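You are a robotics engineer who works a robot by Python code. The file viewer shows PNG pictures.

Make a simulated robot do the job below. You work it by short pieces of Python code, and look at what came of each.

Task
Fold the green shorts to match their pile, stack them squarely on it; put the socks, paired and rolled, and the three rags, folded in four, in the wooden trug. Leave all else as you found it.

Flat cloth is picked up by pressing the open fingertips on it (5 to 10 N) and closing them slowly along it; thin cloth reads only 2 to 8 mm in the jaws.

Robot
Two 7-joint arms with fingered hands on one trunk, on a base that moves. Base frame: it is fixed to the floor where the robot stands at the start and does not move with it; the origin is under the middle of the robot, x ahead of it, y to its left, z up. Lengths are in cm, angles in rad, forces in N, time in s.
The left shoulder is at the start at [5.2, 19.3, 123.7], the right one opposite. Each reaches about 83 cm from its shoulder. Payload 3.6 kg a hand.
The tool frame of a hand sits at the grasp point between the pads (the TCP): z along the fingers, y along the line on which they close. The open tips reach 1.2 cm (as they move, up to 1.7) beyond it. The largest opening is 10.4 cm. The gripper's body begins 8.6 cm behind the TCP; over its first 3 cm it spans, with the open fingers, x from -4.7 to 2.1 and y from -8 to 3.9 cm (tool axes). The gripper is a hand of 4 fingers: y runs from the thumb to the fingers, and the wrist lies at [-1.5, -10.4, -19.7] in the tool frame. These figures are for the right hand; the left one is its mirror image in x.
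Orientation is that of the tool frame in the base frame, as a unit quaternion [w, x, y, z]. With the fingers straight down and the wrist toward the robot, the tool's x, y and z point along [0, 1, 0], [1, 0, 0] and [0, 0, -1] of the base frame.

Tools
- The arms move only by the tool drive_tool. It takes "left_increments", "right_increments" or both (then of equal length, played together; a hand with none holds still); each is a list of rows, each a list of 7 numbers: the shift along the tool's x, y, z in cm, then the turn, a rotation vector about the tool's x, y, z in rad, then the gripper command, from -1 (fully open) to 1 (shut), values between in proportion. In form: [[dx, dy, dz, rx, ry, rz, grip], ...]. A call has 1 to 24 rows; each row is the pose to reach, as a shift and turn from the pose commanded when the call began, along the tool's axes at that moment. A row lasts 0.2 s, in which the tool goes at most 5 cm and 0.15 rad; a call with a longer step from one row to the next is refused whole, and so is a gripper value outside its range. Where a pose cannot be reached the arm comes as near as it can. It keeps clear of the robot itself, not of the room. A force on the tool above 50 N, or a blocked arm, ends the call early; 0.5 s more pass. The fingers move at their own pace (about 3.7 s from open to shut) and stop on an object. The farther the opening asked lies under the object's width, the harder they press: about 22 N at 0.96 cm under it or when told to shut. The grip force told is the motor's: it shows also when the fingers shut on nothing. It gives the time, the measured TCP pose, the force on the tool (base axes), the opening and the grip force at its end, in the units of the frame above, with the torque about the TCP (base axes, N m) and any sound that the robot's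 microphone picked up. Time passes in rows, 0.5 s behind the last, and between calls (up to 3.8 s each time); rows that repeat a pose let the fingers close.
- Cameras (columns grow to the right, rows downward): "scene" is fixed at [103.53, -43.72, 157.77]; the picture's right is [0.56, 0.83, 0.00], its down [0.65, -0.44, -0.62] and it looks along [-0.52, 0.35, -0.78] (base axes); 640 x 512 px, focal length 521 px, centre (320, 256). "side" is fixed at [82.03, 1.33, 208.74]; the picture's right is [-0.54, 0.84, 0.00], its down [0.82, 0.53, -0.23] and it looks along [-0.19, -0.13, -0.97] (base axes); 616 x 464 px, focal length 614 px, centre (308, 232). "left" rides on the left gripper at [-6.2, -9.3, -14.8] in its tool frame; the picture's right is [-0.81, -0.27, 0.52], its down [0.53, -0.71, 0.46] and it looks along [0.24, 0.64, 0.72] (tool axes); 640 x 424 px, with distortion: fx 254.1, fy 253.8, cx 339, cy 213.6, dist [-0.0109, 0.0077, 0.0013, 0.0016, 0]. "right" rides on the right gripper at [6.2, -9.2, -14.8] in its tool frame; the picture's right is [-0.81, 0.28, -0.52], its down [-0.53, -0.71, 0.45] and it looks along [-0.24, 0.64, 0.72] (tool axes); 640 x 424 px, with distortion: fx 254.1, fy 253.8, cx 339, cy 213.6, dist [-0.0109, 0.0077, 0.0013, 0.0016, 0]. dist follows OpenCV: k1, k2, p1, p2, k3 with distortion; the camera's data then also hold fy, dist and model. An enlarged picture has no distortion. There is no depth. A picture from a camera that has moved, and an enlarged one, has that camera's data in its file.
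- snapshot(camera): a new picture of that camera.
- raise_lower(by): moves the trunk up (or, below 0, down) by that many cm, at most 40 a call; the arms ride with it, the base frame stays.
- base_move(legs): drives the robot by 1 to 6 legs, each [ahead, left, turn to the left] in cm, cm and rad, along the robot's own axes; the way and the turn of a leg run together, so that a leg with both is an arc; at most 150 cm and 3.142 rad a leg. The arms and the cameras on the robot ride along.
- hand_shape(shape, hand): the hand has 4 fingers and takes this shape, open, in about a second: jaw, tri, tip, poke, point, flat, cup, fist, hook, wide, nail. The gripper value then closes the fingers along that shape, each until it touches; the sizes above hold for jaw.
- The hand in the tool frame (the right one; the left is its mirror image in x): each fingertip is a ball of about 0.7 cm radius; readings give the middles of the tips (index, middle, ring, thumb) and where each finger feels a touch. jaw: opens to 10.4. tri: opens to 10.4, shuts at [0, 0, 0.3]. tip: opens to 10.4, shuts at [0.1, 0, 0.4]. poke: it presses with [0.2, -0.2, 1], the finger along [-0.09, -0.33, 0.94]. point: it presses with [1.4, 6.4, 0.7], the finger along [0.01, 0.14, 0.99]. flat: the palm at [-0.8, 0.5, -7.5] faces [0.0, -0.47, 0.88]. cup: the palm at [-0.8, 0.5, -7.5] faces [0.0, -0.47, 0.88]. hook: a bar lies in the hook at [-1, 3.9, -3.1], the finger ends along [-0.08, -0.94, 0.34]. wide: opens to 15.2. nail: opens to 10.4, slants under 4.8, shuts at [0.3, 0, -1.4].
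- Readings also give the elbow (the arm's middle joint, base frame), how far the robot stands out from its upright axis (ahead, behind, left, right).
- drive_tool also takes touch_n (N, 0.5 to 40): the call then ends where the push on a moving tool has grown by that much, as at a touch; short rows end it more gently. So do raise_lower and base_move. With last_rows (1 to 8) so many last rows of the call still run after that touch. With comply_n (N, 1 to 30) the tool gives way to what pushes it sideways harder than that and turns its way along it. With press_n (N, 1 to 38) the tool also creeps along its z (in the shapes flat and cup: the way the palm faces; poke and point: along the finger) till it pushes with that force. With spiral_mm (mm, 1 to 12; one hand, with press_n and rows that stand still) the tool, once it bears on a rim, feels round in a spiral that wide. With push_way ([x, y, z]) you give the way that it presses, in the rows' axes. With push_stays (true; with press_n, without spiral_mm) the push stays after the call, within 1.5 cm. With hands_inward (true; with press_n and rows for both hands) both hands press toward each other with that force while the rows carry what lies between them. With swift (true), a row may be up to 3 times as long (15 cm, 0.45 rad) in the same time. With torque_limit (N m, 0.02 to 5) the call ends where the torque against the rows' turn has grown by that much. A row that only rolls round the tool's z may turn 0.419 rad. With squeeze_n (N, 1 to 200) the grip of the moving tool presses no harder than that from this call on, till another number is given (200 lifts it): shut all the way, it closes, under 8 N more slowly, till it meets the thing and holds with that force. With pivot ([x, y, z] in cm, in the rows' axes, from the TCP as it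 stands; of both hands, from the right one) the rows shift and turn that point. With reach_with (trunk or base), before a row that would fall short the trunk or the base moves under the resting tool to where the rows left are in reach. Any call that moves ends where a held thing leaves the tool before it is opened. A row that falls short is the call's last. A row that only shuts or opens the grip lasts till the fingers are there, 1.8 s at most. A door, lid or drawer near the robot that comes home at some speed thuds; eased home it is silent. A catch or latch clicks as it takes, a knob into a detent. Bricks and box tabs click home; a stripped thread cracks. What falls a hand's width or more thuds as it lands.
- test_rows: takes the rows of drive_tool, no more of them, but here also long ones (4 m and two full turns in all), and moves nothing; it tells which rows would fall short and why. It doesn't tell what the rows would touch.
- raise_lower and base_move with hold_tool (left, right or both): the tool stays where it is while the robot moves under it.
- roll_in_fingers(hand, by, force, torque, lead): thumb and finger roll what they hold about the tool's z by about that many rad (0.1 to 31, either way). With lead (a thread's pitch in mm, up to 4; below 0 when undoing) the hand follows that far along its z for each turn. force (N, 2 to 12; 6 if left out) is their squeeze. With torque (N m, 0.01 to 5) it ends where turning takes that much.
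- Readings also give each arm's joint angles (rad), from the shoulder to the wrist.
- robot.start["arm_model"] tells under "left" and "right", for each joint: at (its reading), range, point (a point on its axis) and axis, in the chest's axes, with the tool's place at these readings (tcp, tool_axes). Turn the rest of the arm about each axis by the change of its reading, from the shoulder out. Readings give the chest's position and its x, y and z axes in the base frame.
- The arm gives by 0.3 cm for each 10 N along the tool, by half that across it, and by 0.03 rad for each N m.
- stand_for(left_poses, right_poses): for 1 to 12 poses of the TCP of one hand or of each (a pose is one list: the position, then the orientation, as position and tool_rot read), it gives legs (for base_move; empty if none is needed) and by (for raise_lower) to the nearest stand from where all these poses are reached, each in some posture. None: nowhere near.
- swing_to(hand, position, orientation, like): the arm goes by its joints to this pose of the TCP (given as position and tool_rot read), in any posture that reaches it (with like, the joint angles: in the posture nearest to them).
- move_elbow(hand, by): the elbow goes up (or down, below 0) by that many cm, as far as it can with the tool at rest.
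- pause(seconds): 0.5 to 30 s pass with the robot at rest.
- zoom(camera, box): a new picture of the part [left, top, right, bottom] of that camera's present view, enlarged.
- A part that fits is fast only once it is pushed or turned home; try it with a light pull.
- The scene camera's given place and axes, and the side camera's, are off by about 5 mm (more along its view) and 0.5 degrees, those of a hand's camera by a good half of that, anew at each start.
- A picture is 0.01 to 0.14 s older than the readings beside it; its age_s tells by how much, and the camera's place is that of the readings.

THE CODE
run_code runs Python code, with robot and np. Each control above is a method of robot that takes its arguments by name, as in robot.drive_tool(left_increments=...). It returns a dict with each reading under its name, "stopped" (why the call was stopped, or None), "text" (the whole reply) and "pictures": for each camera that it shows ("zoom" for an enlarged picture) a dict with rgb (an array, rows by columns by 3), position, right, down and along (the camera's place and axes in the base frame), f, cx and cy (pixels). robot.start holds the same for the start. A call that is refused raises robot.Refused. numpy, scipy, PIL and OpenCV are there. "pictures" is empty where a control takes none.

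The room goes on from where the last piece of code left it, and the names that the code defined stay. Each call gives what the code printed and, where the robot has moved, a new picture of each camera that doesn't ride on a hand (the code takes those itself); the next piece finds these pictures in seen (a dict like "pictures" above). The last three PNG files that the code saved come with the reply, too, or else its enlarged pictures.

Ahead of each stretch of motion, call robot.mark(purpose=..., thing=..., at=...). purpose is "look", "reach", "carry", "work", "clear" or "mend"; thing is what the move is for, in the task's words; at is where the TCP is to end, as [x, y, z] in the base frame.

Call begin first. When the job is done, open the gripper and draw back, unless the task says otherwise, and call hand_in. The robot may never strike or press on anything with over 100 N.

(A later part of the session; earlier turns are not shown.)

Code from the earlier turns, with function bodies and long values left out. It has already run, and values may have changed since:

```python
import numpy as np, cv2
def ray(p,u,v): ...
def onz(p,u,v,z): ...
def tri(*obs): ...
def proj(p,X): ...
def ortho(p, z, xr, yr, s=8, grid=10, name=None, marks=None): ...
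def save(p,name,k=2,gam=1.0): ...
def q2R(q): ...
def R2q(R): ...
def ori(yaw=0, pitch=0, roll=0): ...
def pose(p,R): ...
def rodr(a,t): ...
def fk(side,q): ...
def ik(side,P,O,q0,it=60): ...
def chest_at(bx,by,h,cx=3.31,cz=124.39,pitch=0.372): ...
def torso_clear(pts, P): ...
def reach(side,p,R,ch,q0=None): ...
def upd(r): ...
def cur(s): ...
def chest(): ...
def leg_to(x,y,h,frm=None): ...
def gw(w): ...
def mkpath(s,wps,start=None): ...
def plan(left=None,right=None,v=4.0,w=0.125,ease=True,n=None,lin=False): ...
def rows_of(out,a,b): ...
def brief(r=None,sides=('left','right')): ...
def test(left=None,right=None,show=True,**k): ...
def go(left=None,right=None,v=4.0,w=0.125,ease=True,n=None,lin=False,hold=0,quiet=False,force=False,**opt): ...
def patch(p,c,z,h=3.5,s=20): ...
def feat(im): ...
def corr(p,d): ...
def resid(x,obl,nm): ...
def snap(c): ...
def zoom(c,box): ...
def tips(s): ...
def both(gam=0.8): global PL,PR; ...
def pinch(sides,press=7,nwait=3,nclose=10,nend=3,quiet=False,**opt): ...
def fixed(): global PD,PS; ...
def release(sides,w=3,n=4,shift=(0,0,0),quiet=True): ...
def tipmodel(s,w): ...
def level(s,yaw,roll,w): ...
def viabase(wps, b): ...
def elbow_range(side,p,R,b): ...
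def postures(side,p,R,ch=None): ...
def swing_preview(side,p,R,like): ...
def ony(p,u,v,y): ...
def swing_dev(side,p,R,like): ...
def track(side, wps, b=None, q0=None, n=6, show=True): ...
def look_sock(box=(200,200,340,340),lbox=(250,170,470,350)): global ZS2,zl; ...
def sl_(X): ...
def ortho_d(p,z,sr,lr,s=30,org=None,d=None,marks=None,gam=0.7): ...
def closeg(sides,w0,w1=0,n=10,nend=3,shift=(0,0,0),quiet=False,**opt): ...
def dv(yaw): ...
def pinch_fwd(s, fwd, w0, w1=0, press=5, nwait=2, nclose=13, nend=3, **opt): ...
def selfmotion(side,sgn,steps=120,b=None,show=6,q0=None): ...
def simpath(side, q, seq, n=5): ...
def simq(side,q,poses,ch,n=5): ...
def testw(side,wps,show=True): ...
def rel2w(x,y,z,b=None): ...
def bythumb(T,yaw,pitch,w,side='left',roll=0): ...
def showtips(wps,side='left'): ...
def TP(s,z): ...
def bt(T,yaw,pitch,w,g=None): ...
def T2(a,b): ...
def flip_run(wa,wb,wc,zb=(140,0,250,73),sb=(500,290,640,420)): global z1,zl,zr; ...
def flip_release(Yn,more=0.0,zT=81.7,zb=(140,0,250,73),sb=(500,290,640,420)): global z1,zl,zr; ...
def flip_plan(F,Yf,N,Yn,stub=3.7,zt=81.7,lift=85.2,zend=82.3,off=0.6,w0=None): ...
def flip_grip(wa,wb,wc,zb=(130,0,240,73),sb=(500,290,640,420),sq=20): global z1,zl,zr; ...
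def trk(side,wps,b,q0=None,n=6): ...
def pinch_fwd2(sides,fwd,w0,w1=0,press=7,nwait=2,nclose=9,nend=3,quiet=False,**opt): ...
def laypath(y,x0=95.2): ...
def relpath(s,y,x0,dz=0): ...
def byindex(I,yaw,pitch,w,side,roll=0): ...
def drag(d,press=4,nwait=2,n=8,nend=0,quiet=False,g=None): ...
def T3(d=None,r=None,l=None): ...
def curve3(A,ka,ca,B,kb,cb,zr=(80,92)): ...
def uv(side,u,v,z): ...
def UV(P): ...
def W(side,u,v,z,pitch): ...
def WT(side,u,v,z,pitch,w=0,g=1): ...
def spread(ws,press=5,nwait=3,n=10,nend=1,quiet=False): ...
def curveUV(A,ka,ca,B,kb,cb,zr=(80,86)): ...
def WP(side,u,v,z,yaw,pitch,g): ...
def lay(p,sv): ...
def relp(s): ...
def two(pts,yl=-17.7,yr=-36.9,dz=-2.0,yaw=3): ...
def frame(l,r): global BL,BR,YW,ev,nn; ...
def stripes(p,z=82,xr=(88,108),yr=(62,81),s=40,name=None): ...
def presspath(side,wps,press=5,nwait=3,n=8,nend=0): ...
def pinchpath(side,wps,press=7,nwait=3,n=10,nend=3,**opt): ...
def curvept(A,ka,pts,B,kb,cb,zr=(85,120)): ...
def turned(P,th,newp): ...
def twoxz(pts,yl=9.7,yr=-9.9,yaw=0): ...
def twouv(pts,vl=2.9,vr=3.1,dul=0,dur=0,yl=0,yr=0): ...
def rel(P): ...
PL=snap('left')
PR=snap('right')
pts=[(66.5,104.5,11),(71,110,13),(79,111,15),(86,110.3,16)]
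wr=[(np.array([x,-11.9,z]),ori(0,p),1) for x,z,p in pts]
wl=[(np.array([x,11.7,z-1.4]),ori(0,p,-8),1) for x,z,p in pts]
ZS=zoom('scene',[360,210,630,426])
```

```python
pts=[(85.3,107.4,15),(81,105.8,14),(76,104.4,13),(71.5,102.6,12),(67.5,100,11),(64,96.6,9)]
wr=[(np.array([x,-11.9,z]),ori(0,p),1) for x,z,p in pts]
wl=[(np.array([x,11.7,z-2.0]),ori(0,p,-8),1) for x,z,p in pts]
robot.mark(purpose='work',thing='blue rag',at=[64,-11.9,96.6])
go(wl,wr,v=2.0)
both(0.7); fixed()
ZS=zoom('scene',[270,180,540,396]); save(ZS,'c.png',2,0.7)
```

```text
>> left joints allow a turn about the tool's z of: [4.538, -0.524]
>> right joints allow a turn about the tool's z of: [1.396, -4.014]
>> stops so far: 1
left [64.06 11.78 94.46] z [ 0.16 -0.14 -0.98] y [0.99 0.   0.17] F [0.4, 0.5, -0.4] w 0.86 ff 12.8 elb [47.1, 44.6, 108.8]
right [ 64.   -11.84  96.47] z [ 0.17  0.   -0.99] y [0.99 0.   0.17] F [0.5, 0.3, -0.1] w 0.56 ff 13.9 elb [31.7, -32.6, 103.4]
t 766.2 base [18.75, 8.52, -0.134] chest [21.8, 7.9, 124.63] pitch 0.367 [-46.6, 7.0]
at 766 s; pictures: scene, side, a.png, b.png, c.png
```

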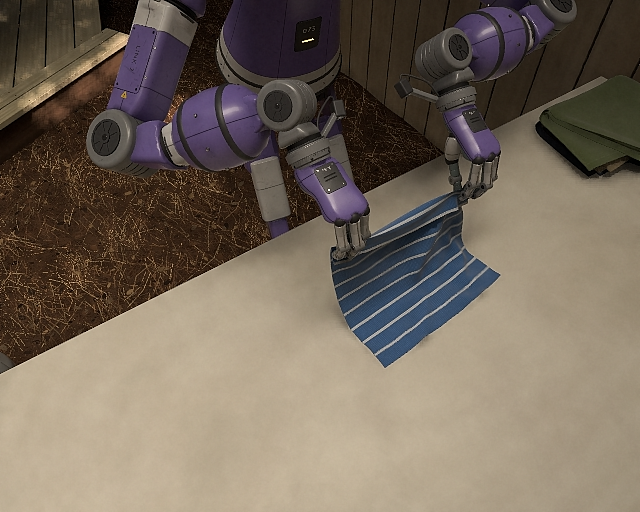

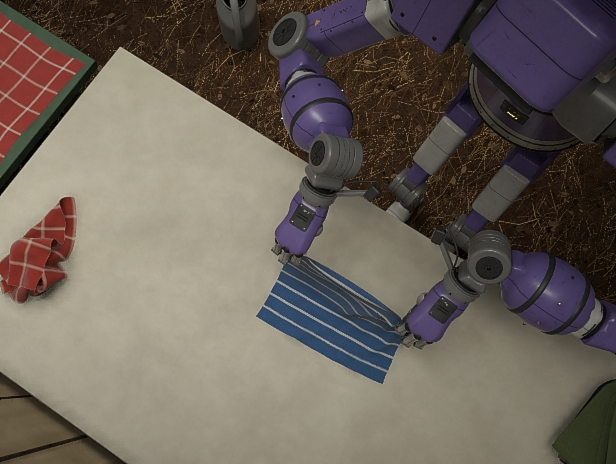

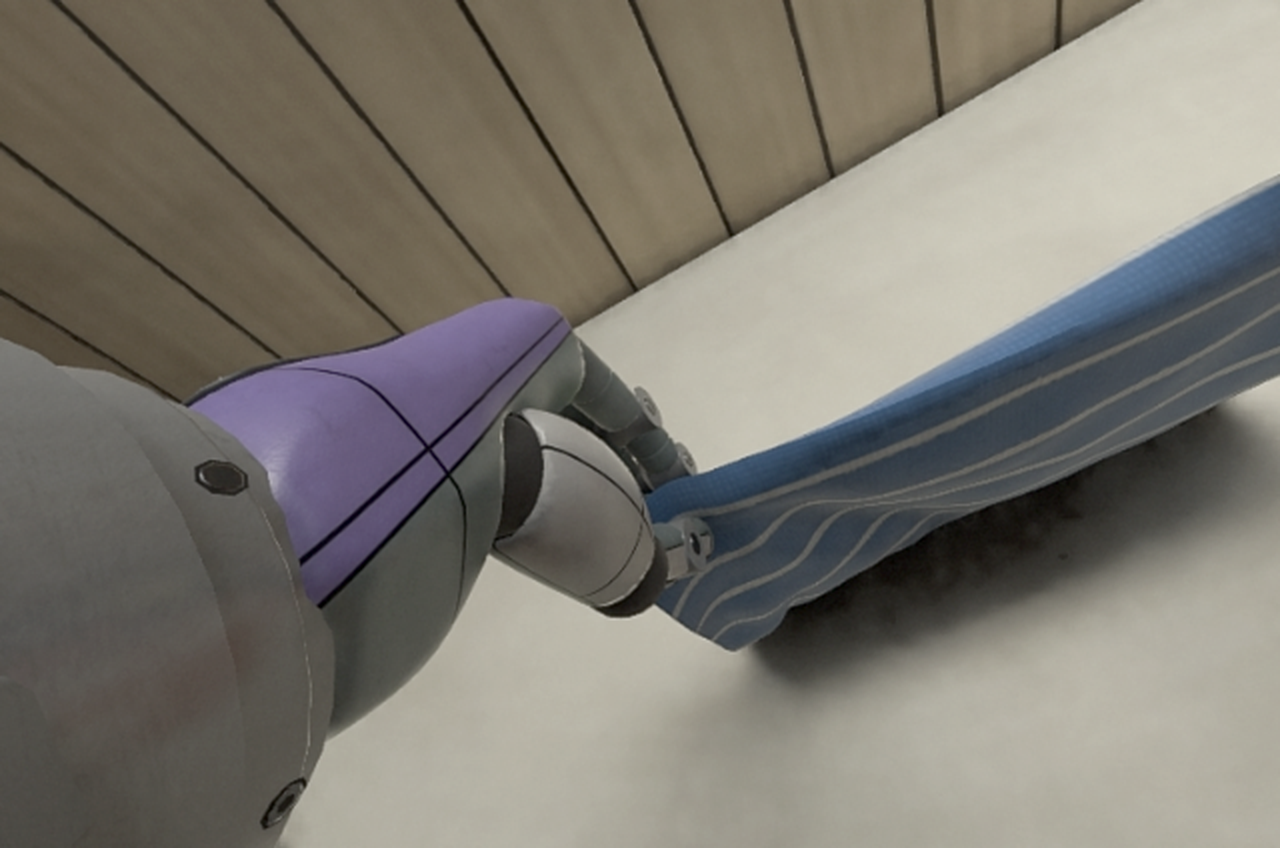

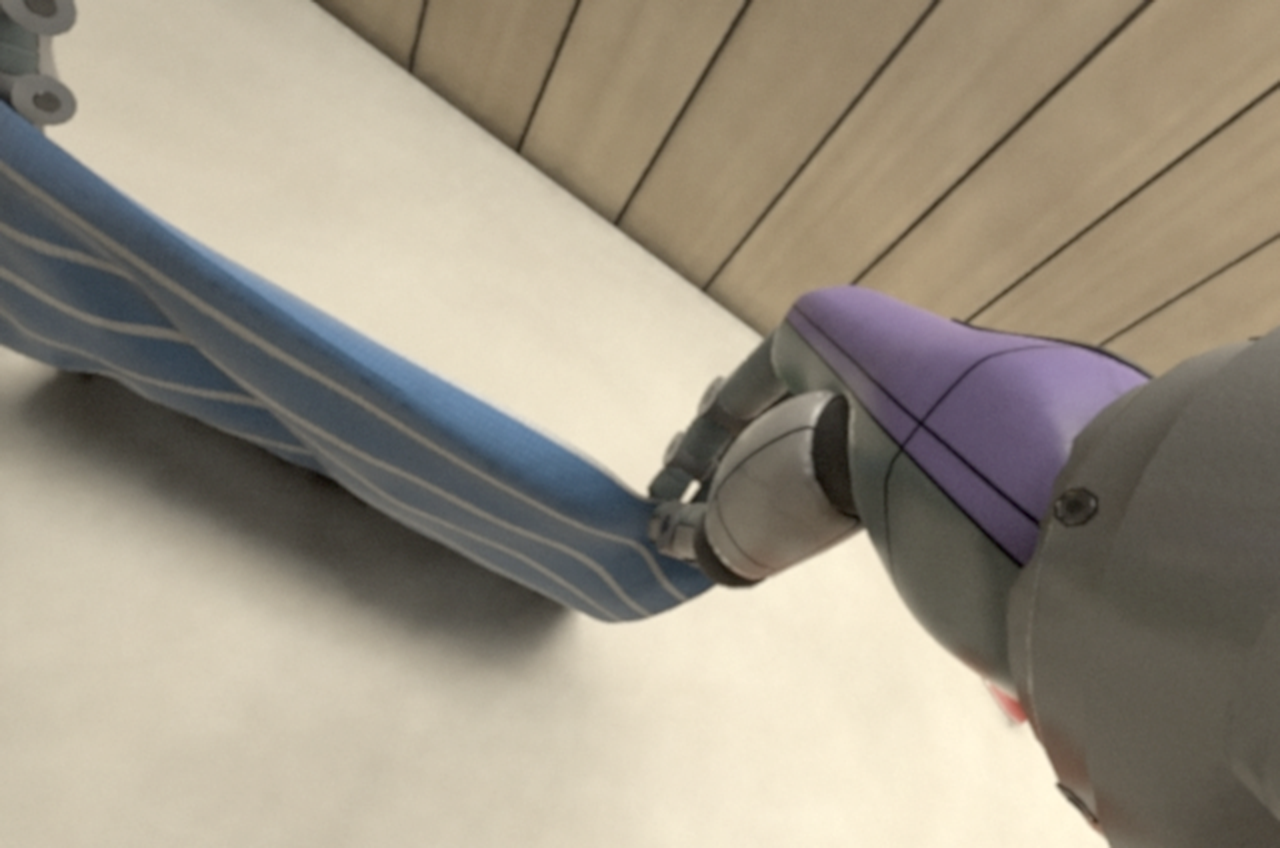

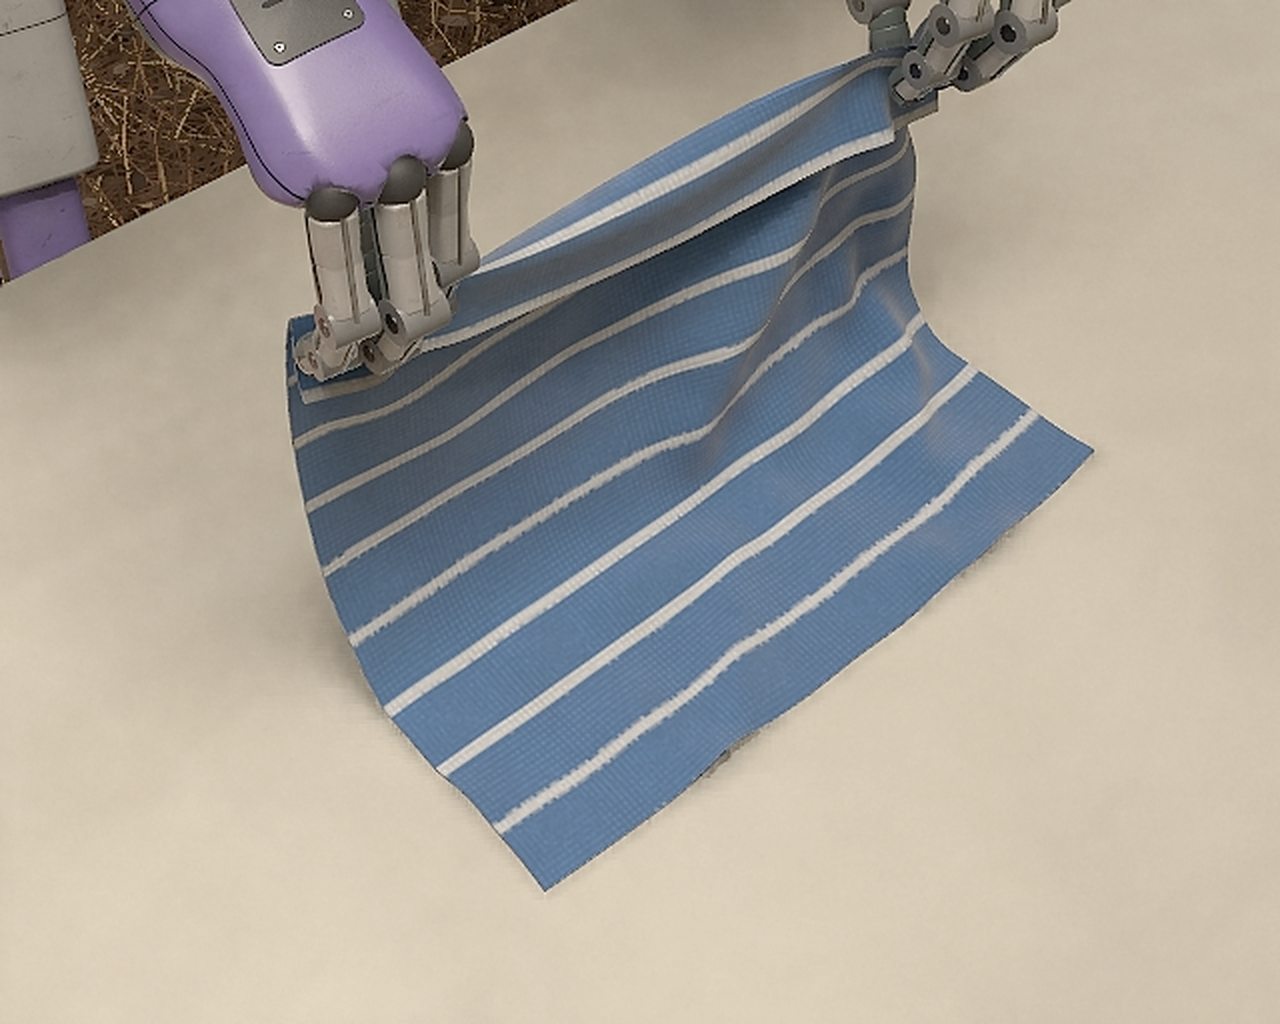

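```python
ZD=zoom('side',[245,250,425,390]); save(ZD,'a.png',2,0.75)
br=onz(ZS,546/2,891/2,80.25); bl=onz(ZS,1095/2,451/2,80.25); print(bl.round(2),br.round(2))
print([onz(ZS,a/2,b/2,80.25).round(1) for a,b in[(497,828),(441,772),(388,714),(1035,411),(974,368)]])
frame(bl,br)
ortho(PD,80.25,(55,85),(-20,20),s=25,grid=2,name='b.png',marks=[bl,br])
Zl=zoom('scene',[435,165,505,221]); save(Zl,'c.png',2,0.7)
```

```text
[75.23 15.42 80.25] [ 77.9  -13.78  80.25]
[array([ 75.1, -13.7,  80.2]), array([ 72.2, -14. ,  80.2]), array([ 69.3, -14.2,  80.2]), array([72.5, 14.9, 80.2]), array([69.6, 14.5, 80.2])]
yaw 5.2 edge 29.3
at 766 s; pictures: a.png, b.png, c.png
```

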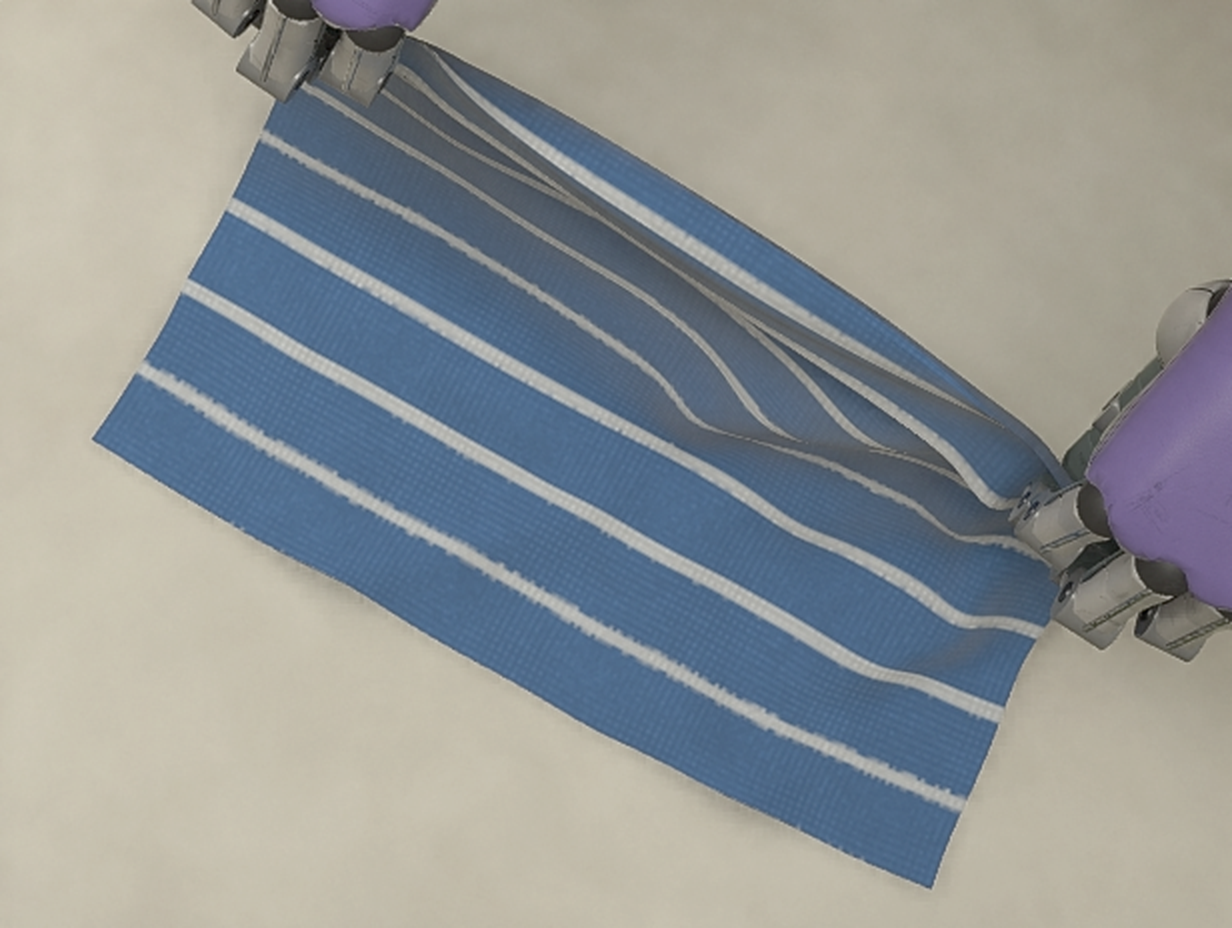

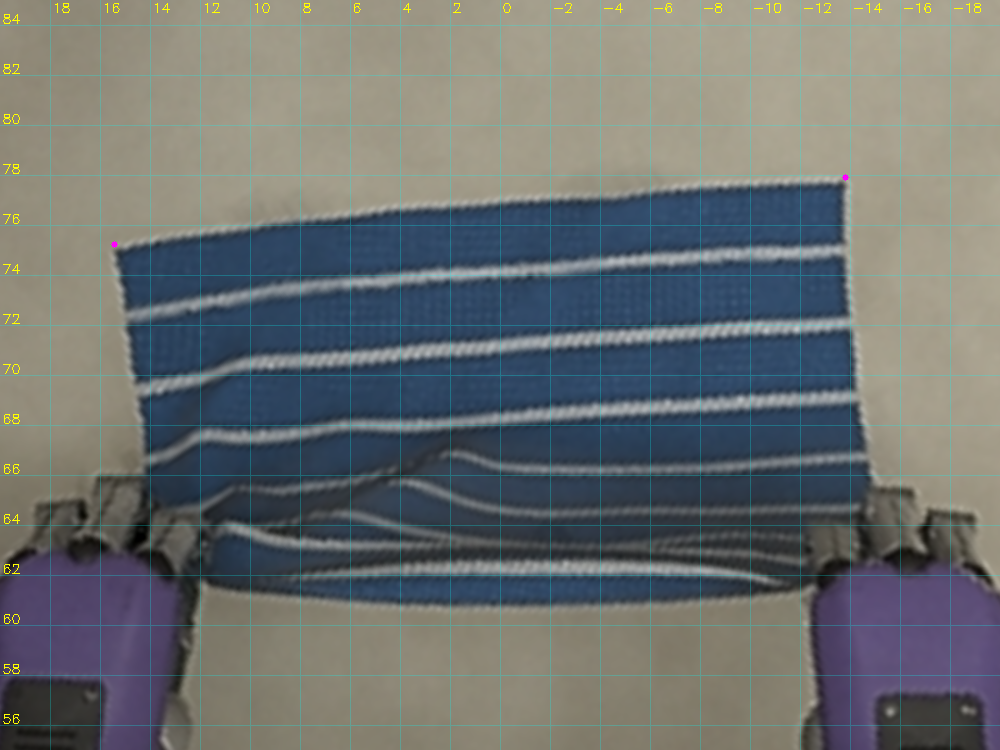

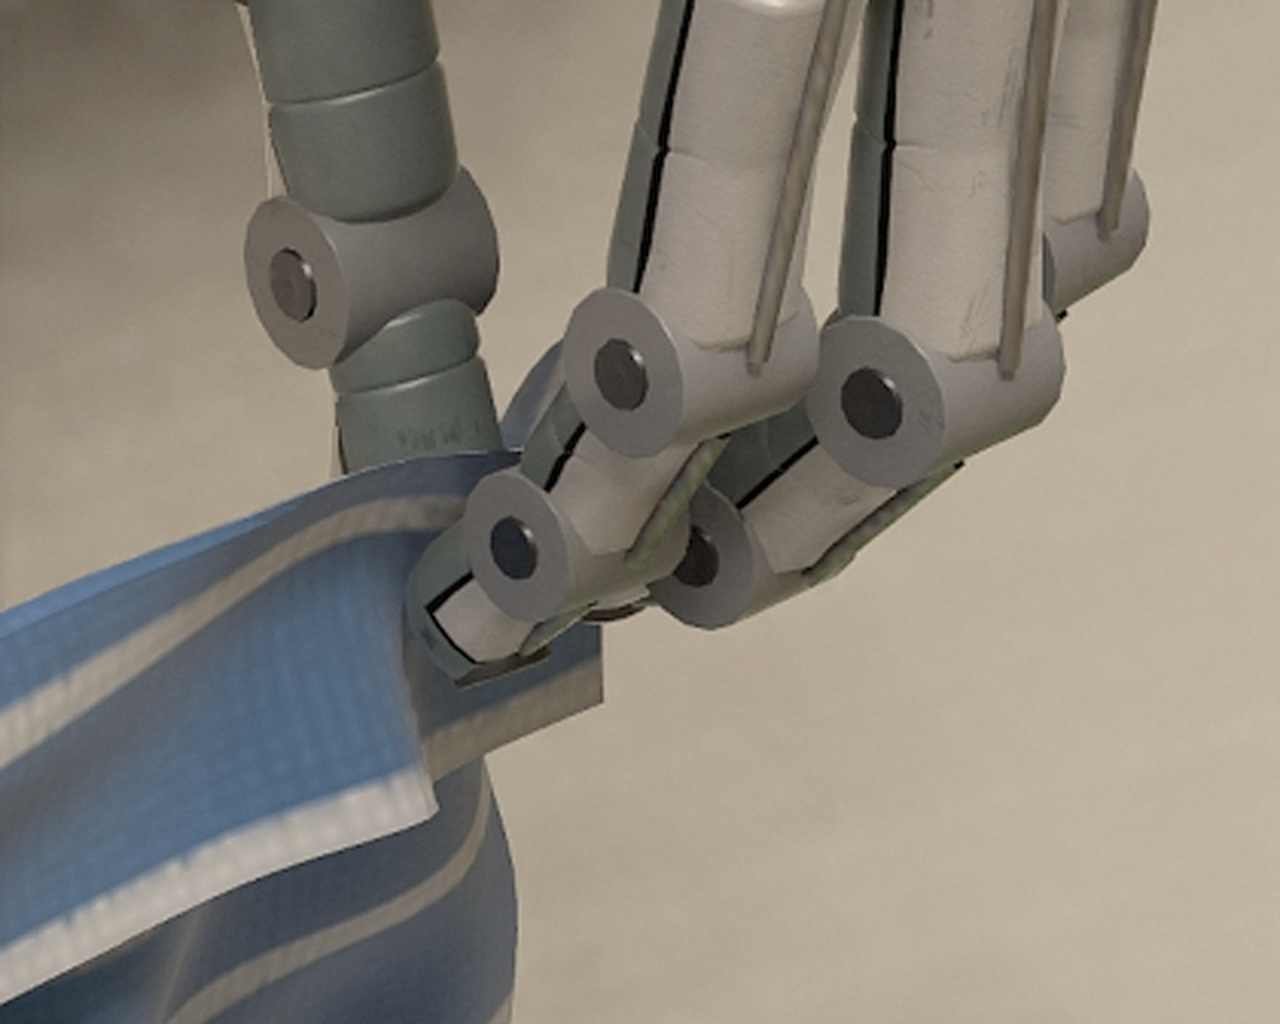

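```python
ptsR=[(-15,13.9,6),(-16.3,11.4,3),(-13.5,11.0,3),(-10,9.6,3),(-7,6.9,3),(-5,4.1,3),(-4.3,2.0,2)]
ptsL=[(-13.7,11.8,7),(-15.4,9.3,5),(-13.6,8.9,6),(-11,7.9,8),(-8.6,6.1,11),(-6.8,4.3,13),(-6.9,2.8,13)]
wr=[(uv('right',u,2.85,z),ori(YW,p),1) for u,z,p in ptsR]
wl=[(uv('left',u,2.85,z),ori(YW,p,-6),1) for u,z,p in ptsL]
print([np.linalg.norm(a[0]-b[0]).round(2) for a,b in zip(wl,wr)])
robot.mark(purpose='work',thing='blue rag',at=wr[-1][0].round(1).tolist())
go(wl,wr,v=1.6)
both(0.7); fixed()
ZS=zoom('scene',[300,200,540,392]); save(ZS,'c.png',2,0.7)
```

```text
[np.float64(23.76), np.float64(23.74), np.float64(23.72), np.float64(23.71), np.float64(23.7), np.float64(23.7), np.float64(23.78)]
>> left joints allow a turn about the tool's z of: [1.571, -1.222]
>> right joints allow a turn about the tool's z of: [2.094, -1.571]
>> stops so far: 1
left [68.59 11.89 82.81] z [ 0.23 -0.09 -0.97] y [0.97 0.09 0.22] F [0.2, -0.4, -0.3] w 0.86 ff 13.0 elb [46.0, 41.6, 104.6]
right [ 73.41 -11.3   82.1 ] z [ 0.04  0.01 -1.  ] y [0.99 0.09 0.04] F [0.8, 0.1, 2.7] w 0.58 ff 14.0 elb [36.5, -26.7, 101.2]
t 770.0 base [18.75, 8.52, -0.134] chest [21.79, 7.9, 124.62] pitch 0.367 [-46.6, 7.0]
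at 770 s; pictures: scene, side, a.png, b.png, c.png
```

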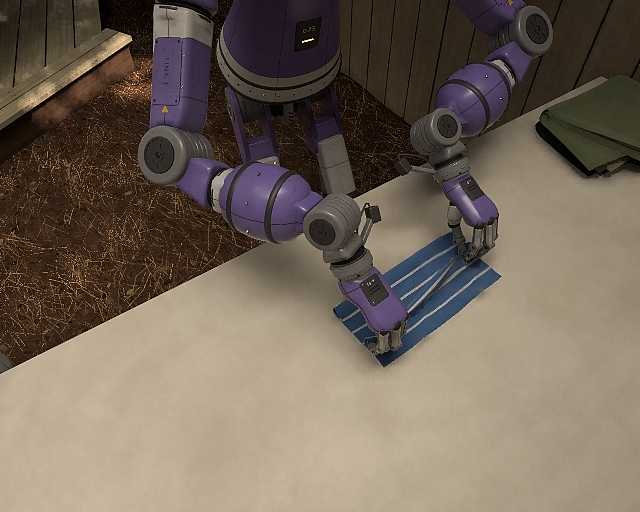

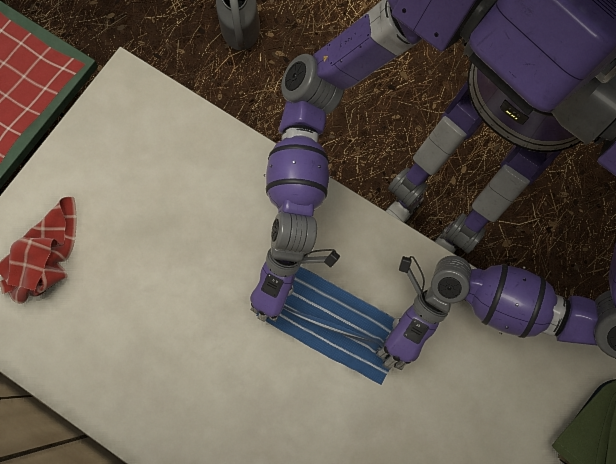

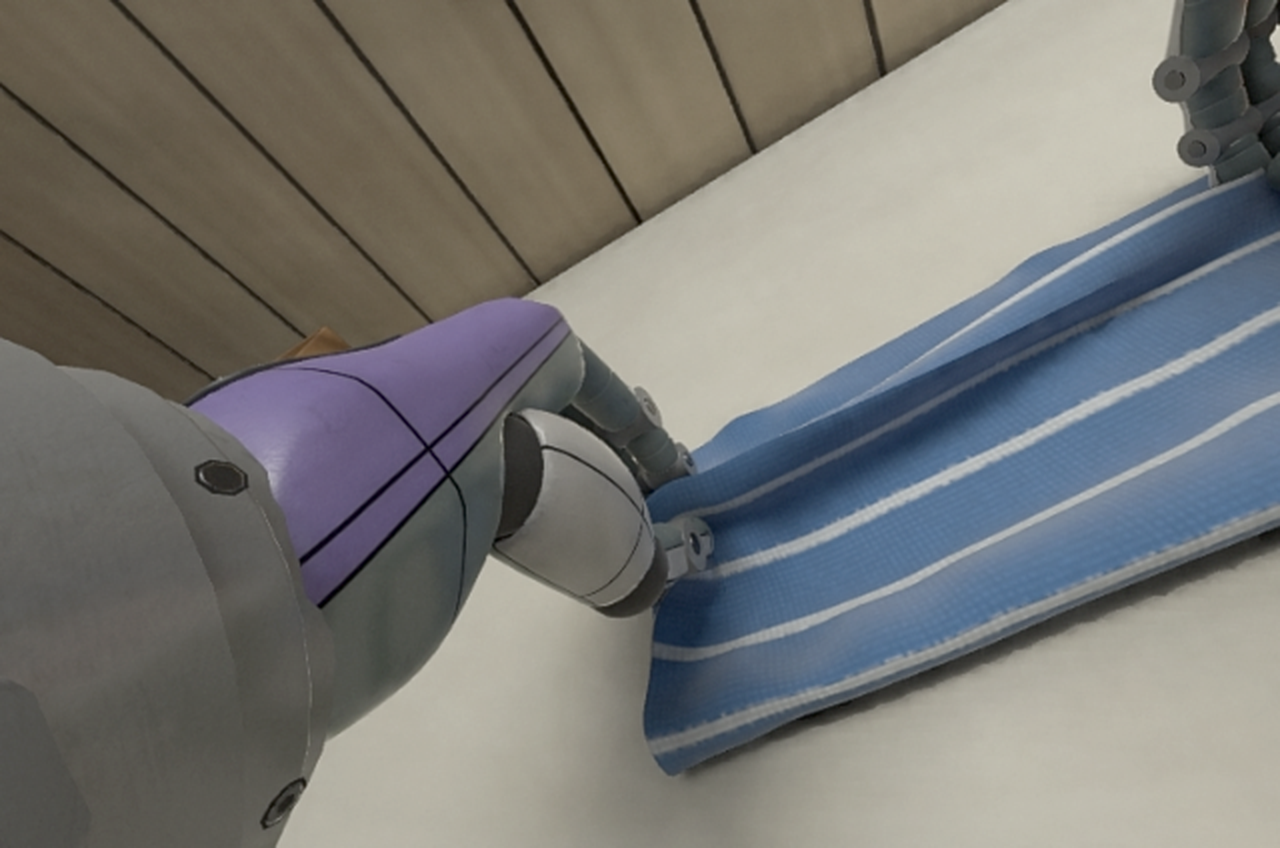

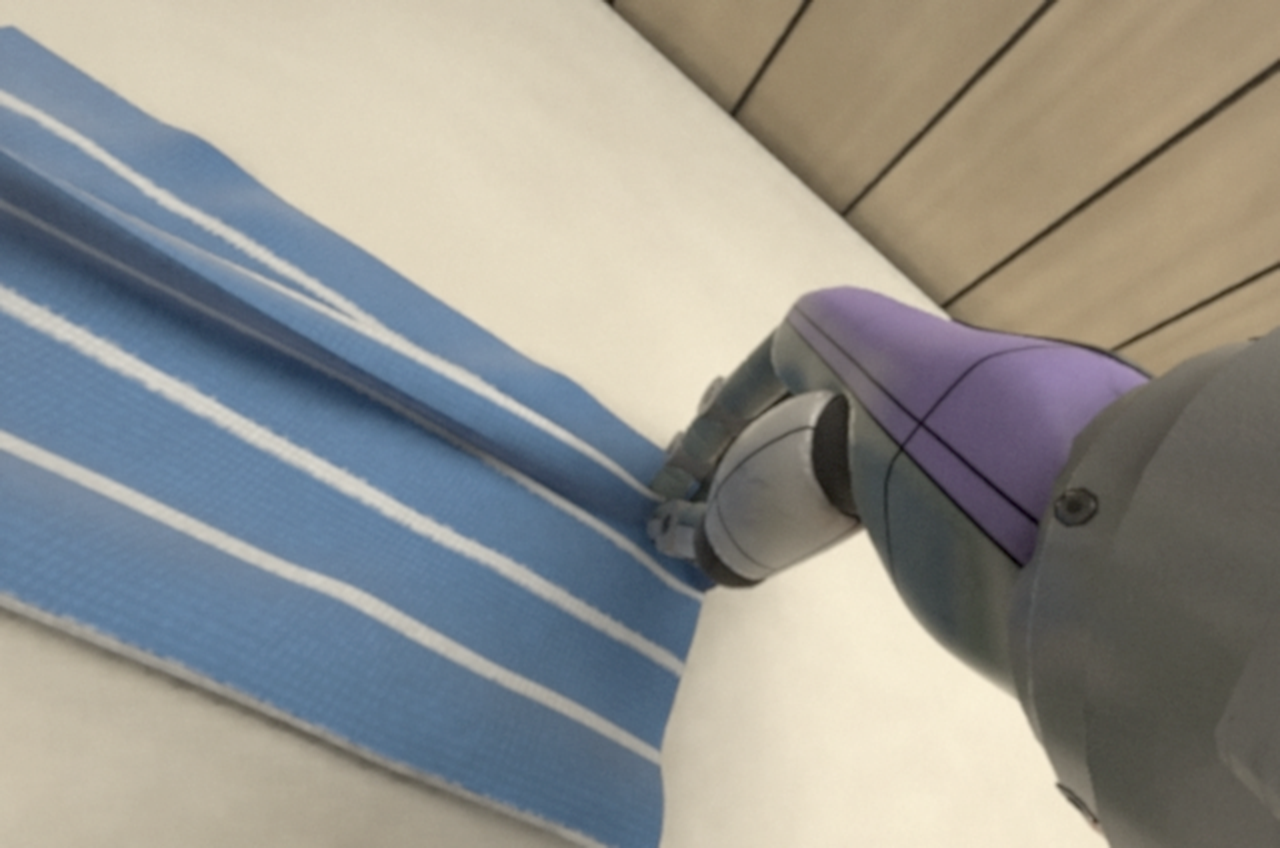

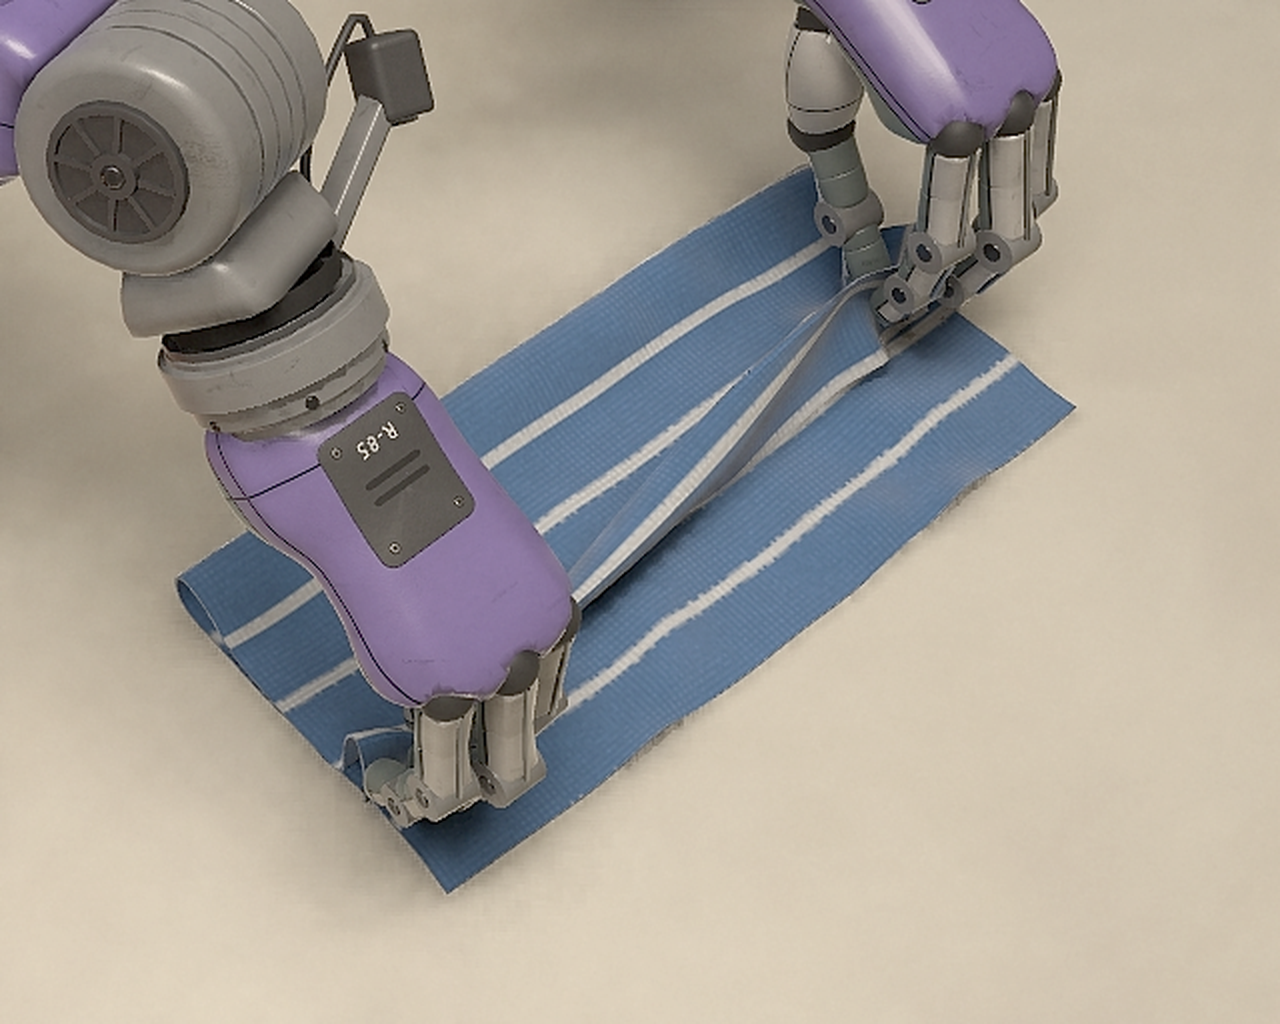

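```python
Z1=zoom('scene',[400,235,490,307]); save(Z1,'a.png',2,0.7)
Z2=zoom('scene',[335,315,415,379]); save(Z2,'b.png',2,0.7)
ZD=zoom('side',[255,255,415,385]); save(ZD,'c.png',2,0.75)
```

```text
at 770 s; pictures: a.png, b.png, c.png
```

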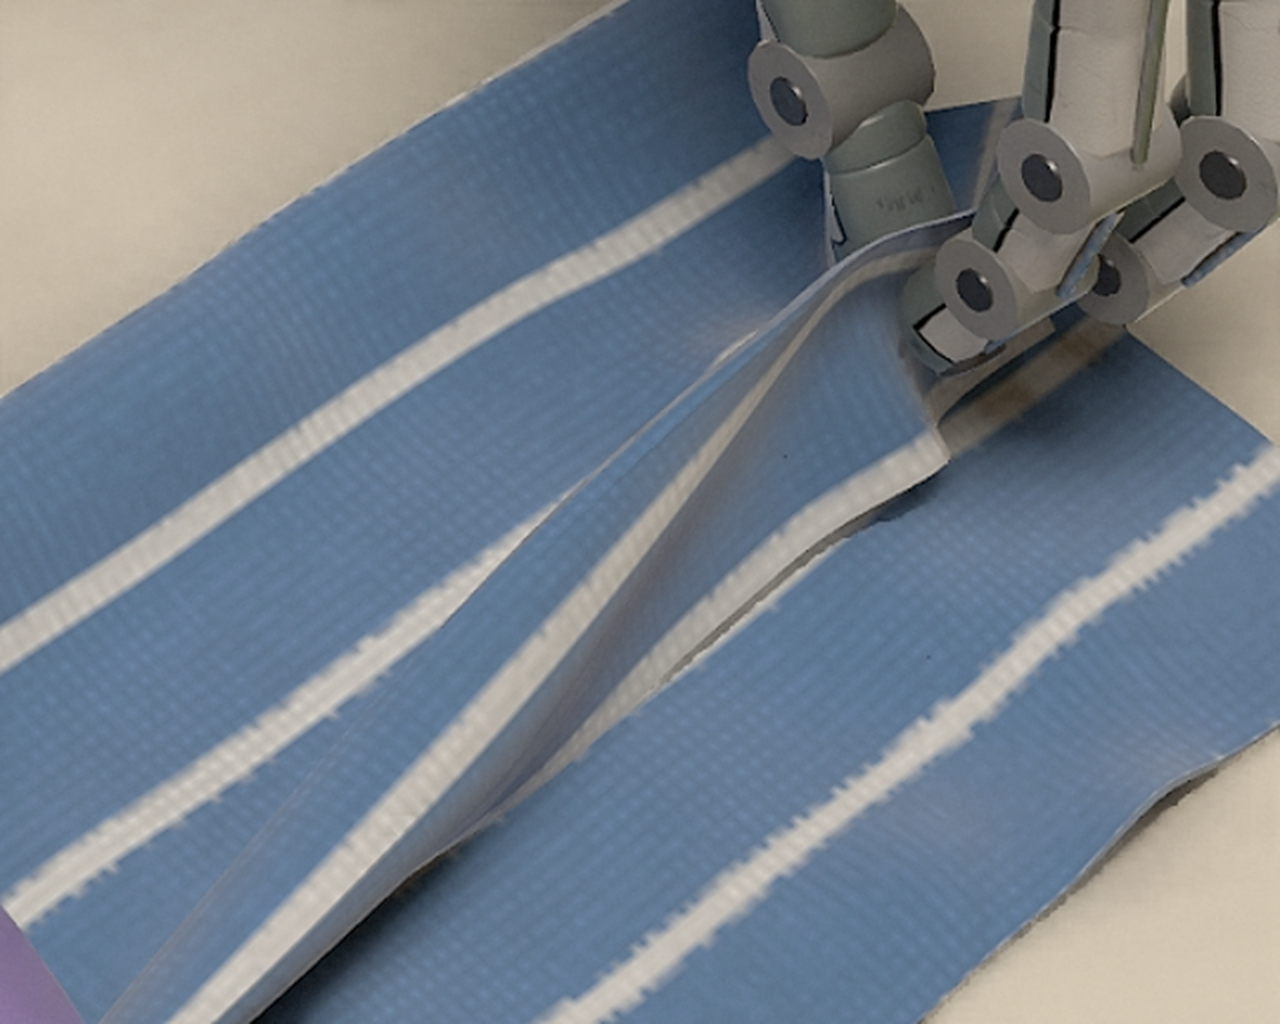

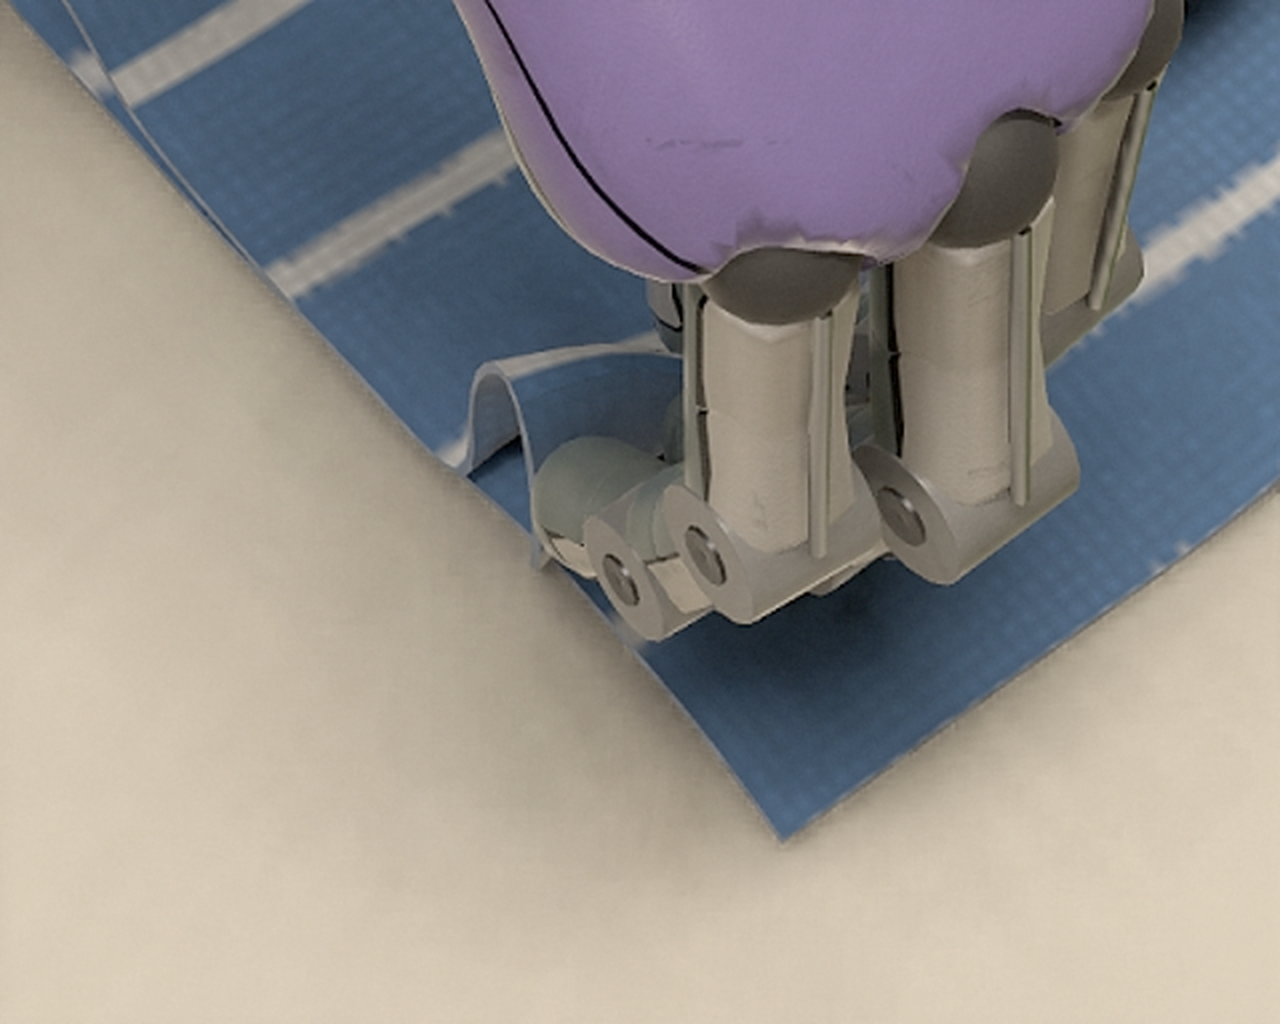

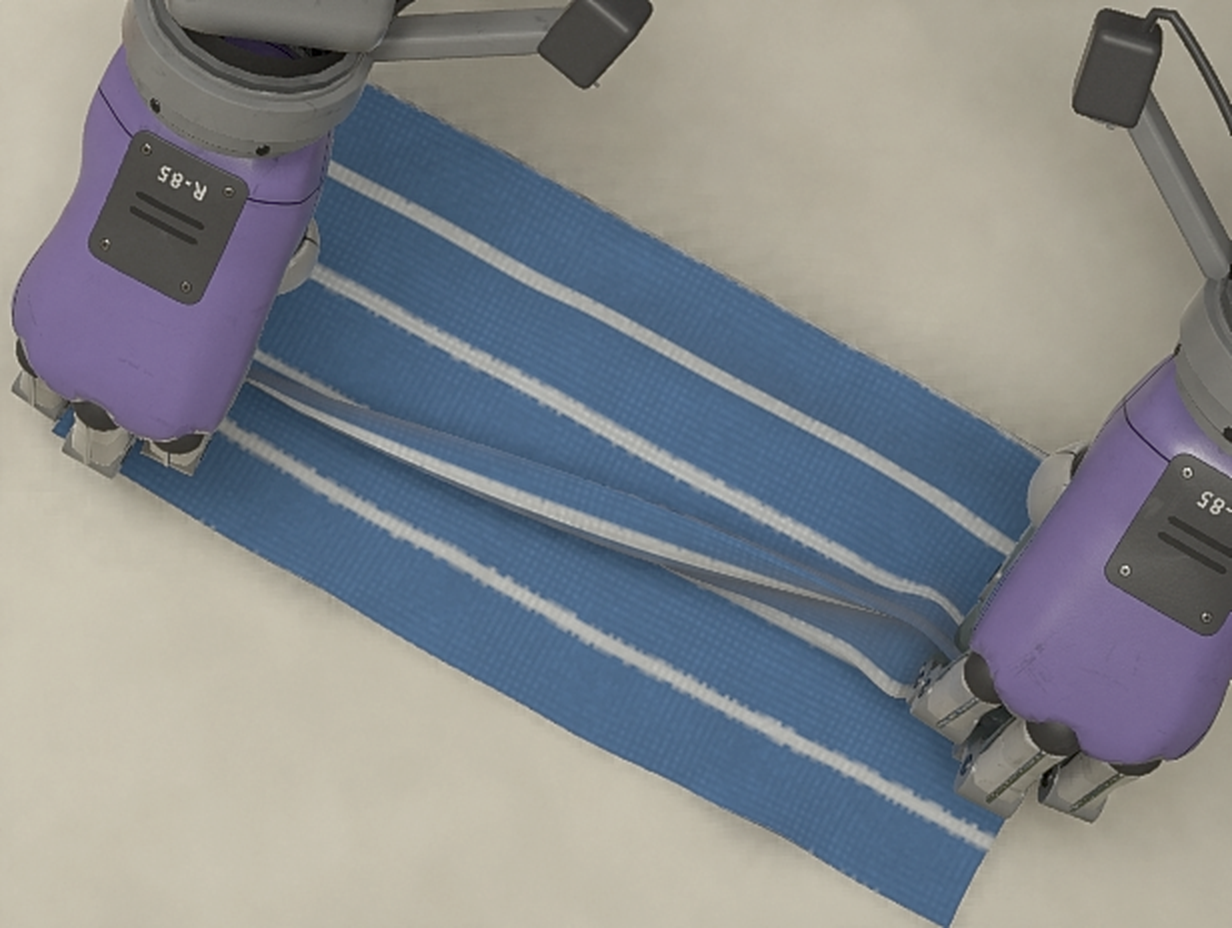

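```python
ptsR=[(-4.8,4.0,12),(-4.7,4.9,28)]
ptsL=[(-7.2,4.4,20),(-7.0,4.9,34)]
wr=[(uv('right',u,2.8,z),ori(YW,p),1) for u,z,p in ptsR]
wl=[(uv('left',u,2.8,z),ori(YW,p,-6),1) for u,z,p in ptsL]
robot.mark(purpose='work',thing='blue rag',at=wr[-1][0].round(1).tolist())
go(wl,wr,v=1.2)
ZS=zoom('scene',[320,220,520,380]); save(ZS,'a.png',2,0.7)
ZD=zoom('side',[245,255,415,390]); save(ZD,'b.png',2,0.75)
```

```text
>> left joints allow a turn about the tool's z of: [2.094, -2.618]
>> right joints allow a turn about the tool's z of: [1.745, -0.873]
>> stops so far: 1
left [68.49 11.96 84.93] z [ 0.56 -0.06 -0.83] y [0.83 0.07 0.56] F [0.6, -0.6, -0.7] w 0.85 ff 13.0 elb [44.1, 41.4, 102.7]
right [ 72.95 -11.44  84.78] z [ 0.47  0.04 -0.88] y [0.88 0.08 0.47] F [0.2, 1.0, -0.1] w 0.56 ff 14.0 elb [28.6, -27.1, 97.8]
t 771.5 base [18.75, 8.52, -0.134] chest [21.83, 7.89, 124.57] pitch 0.368 [-46.6, 7.0]
at 771 s; pictures: scene, side, a.png, b.png
```

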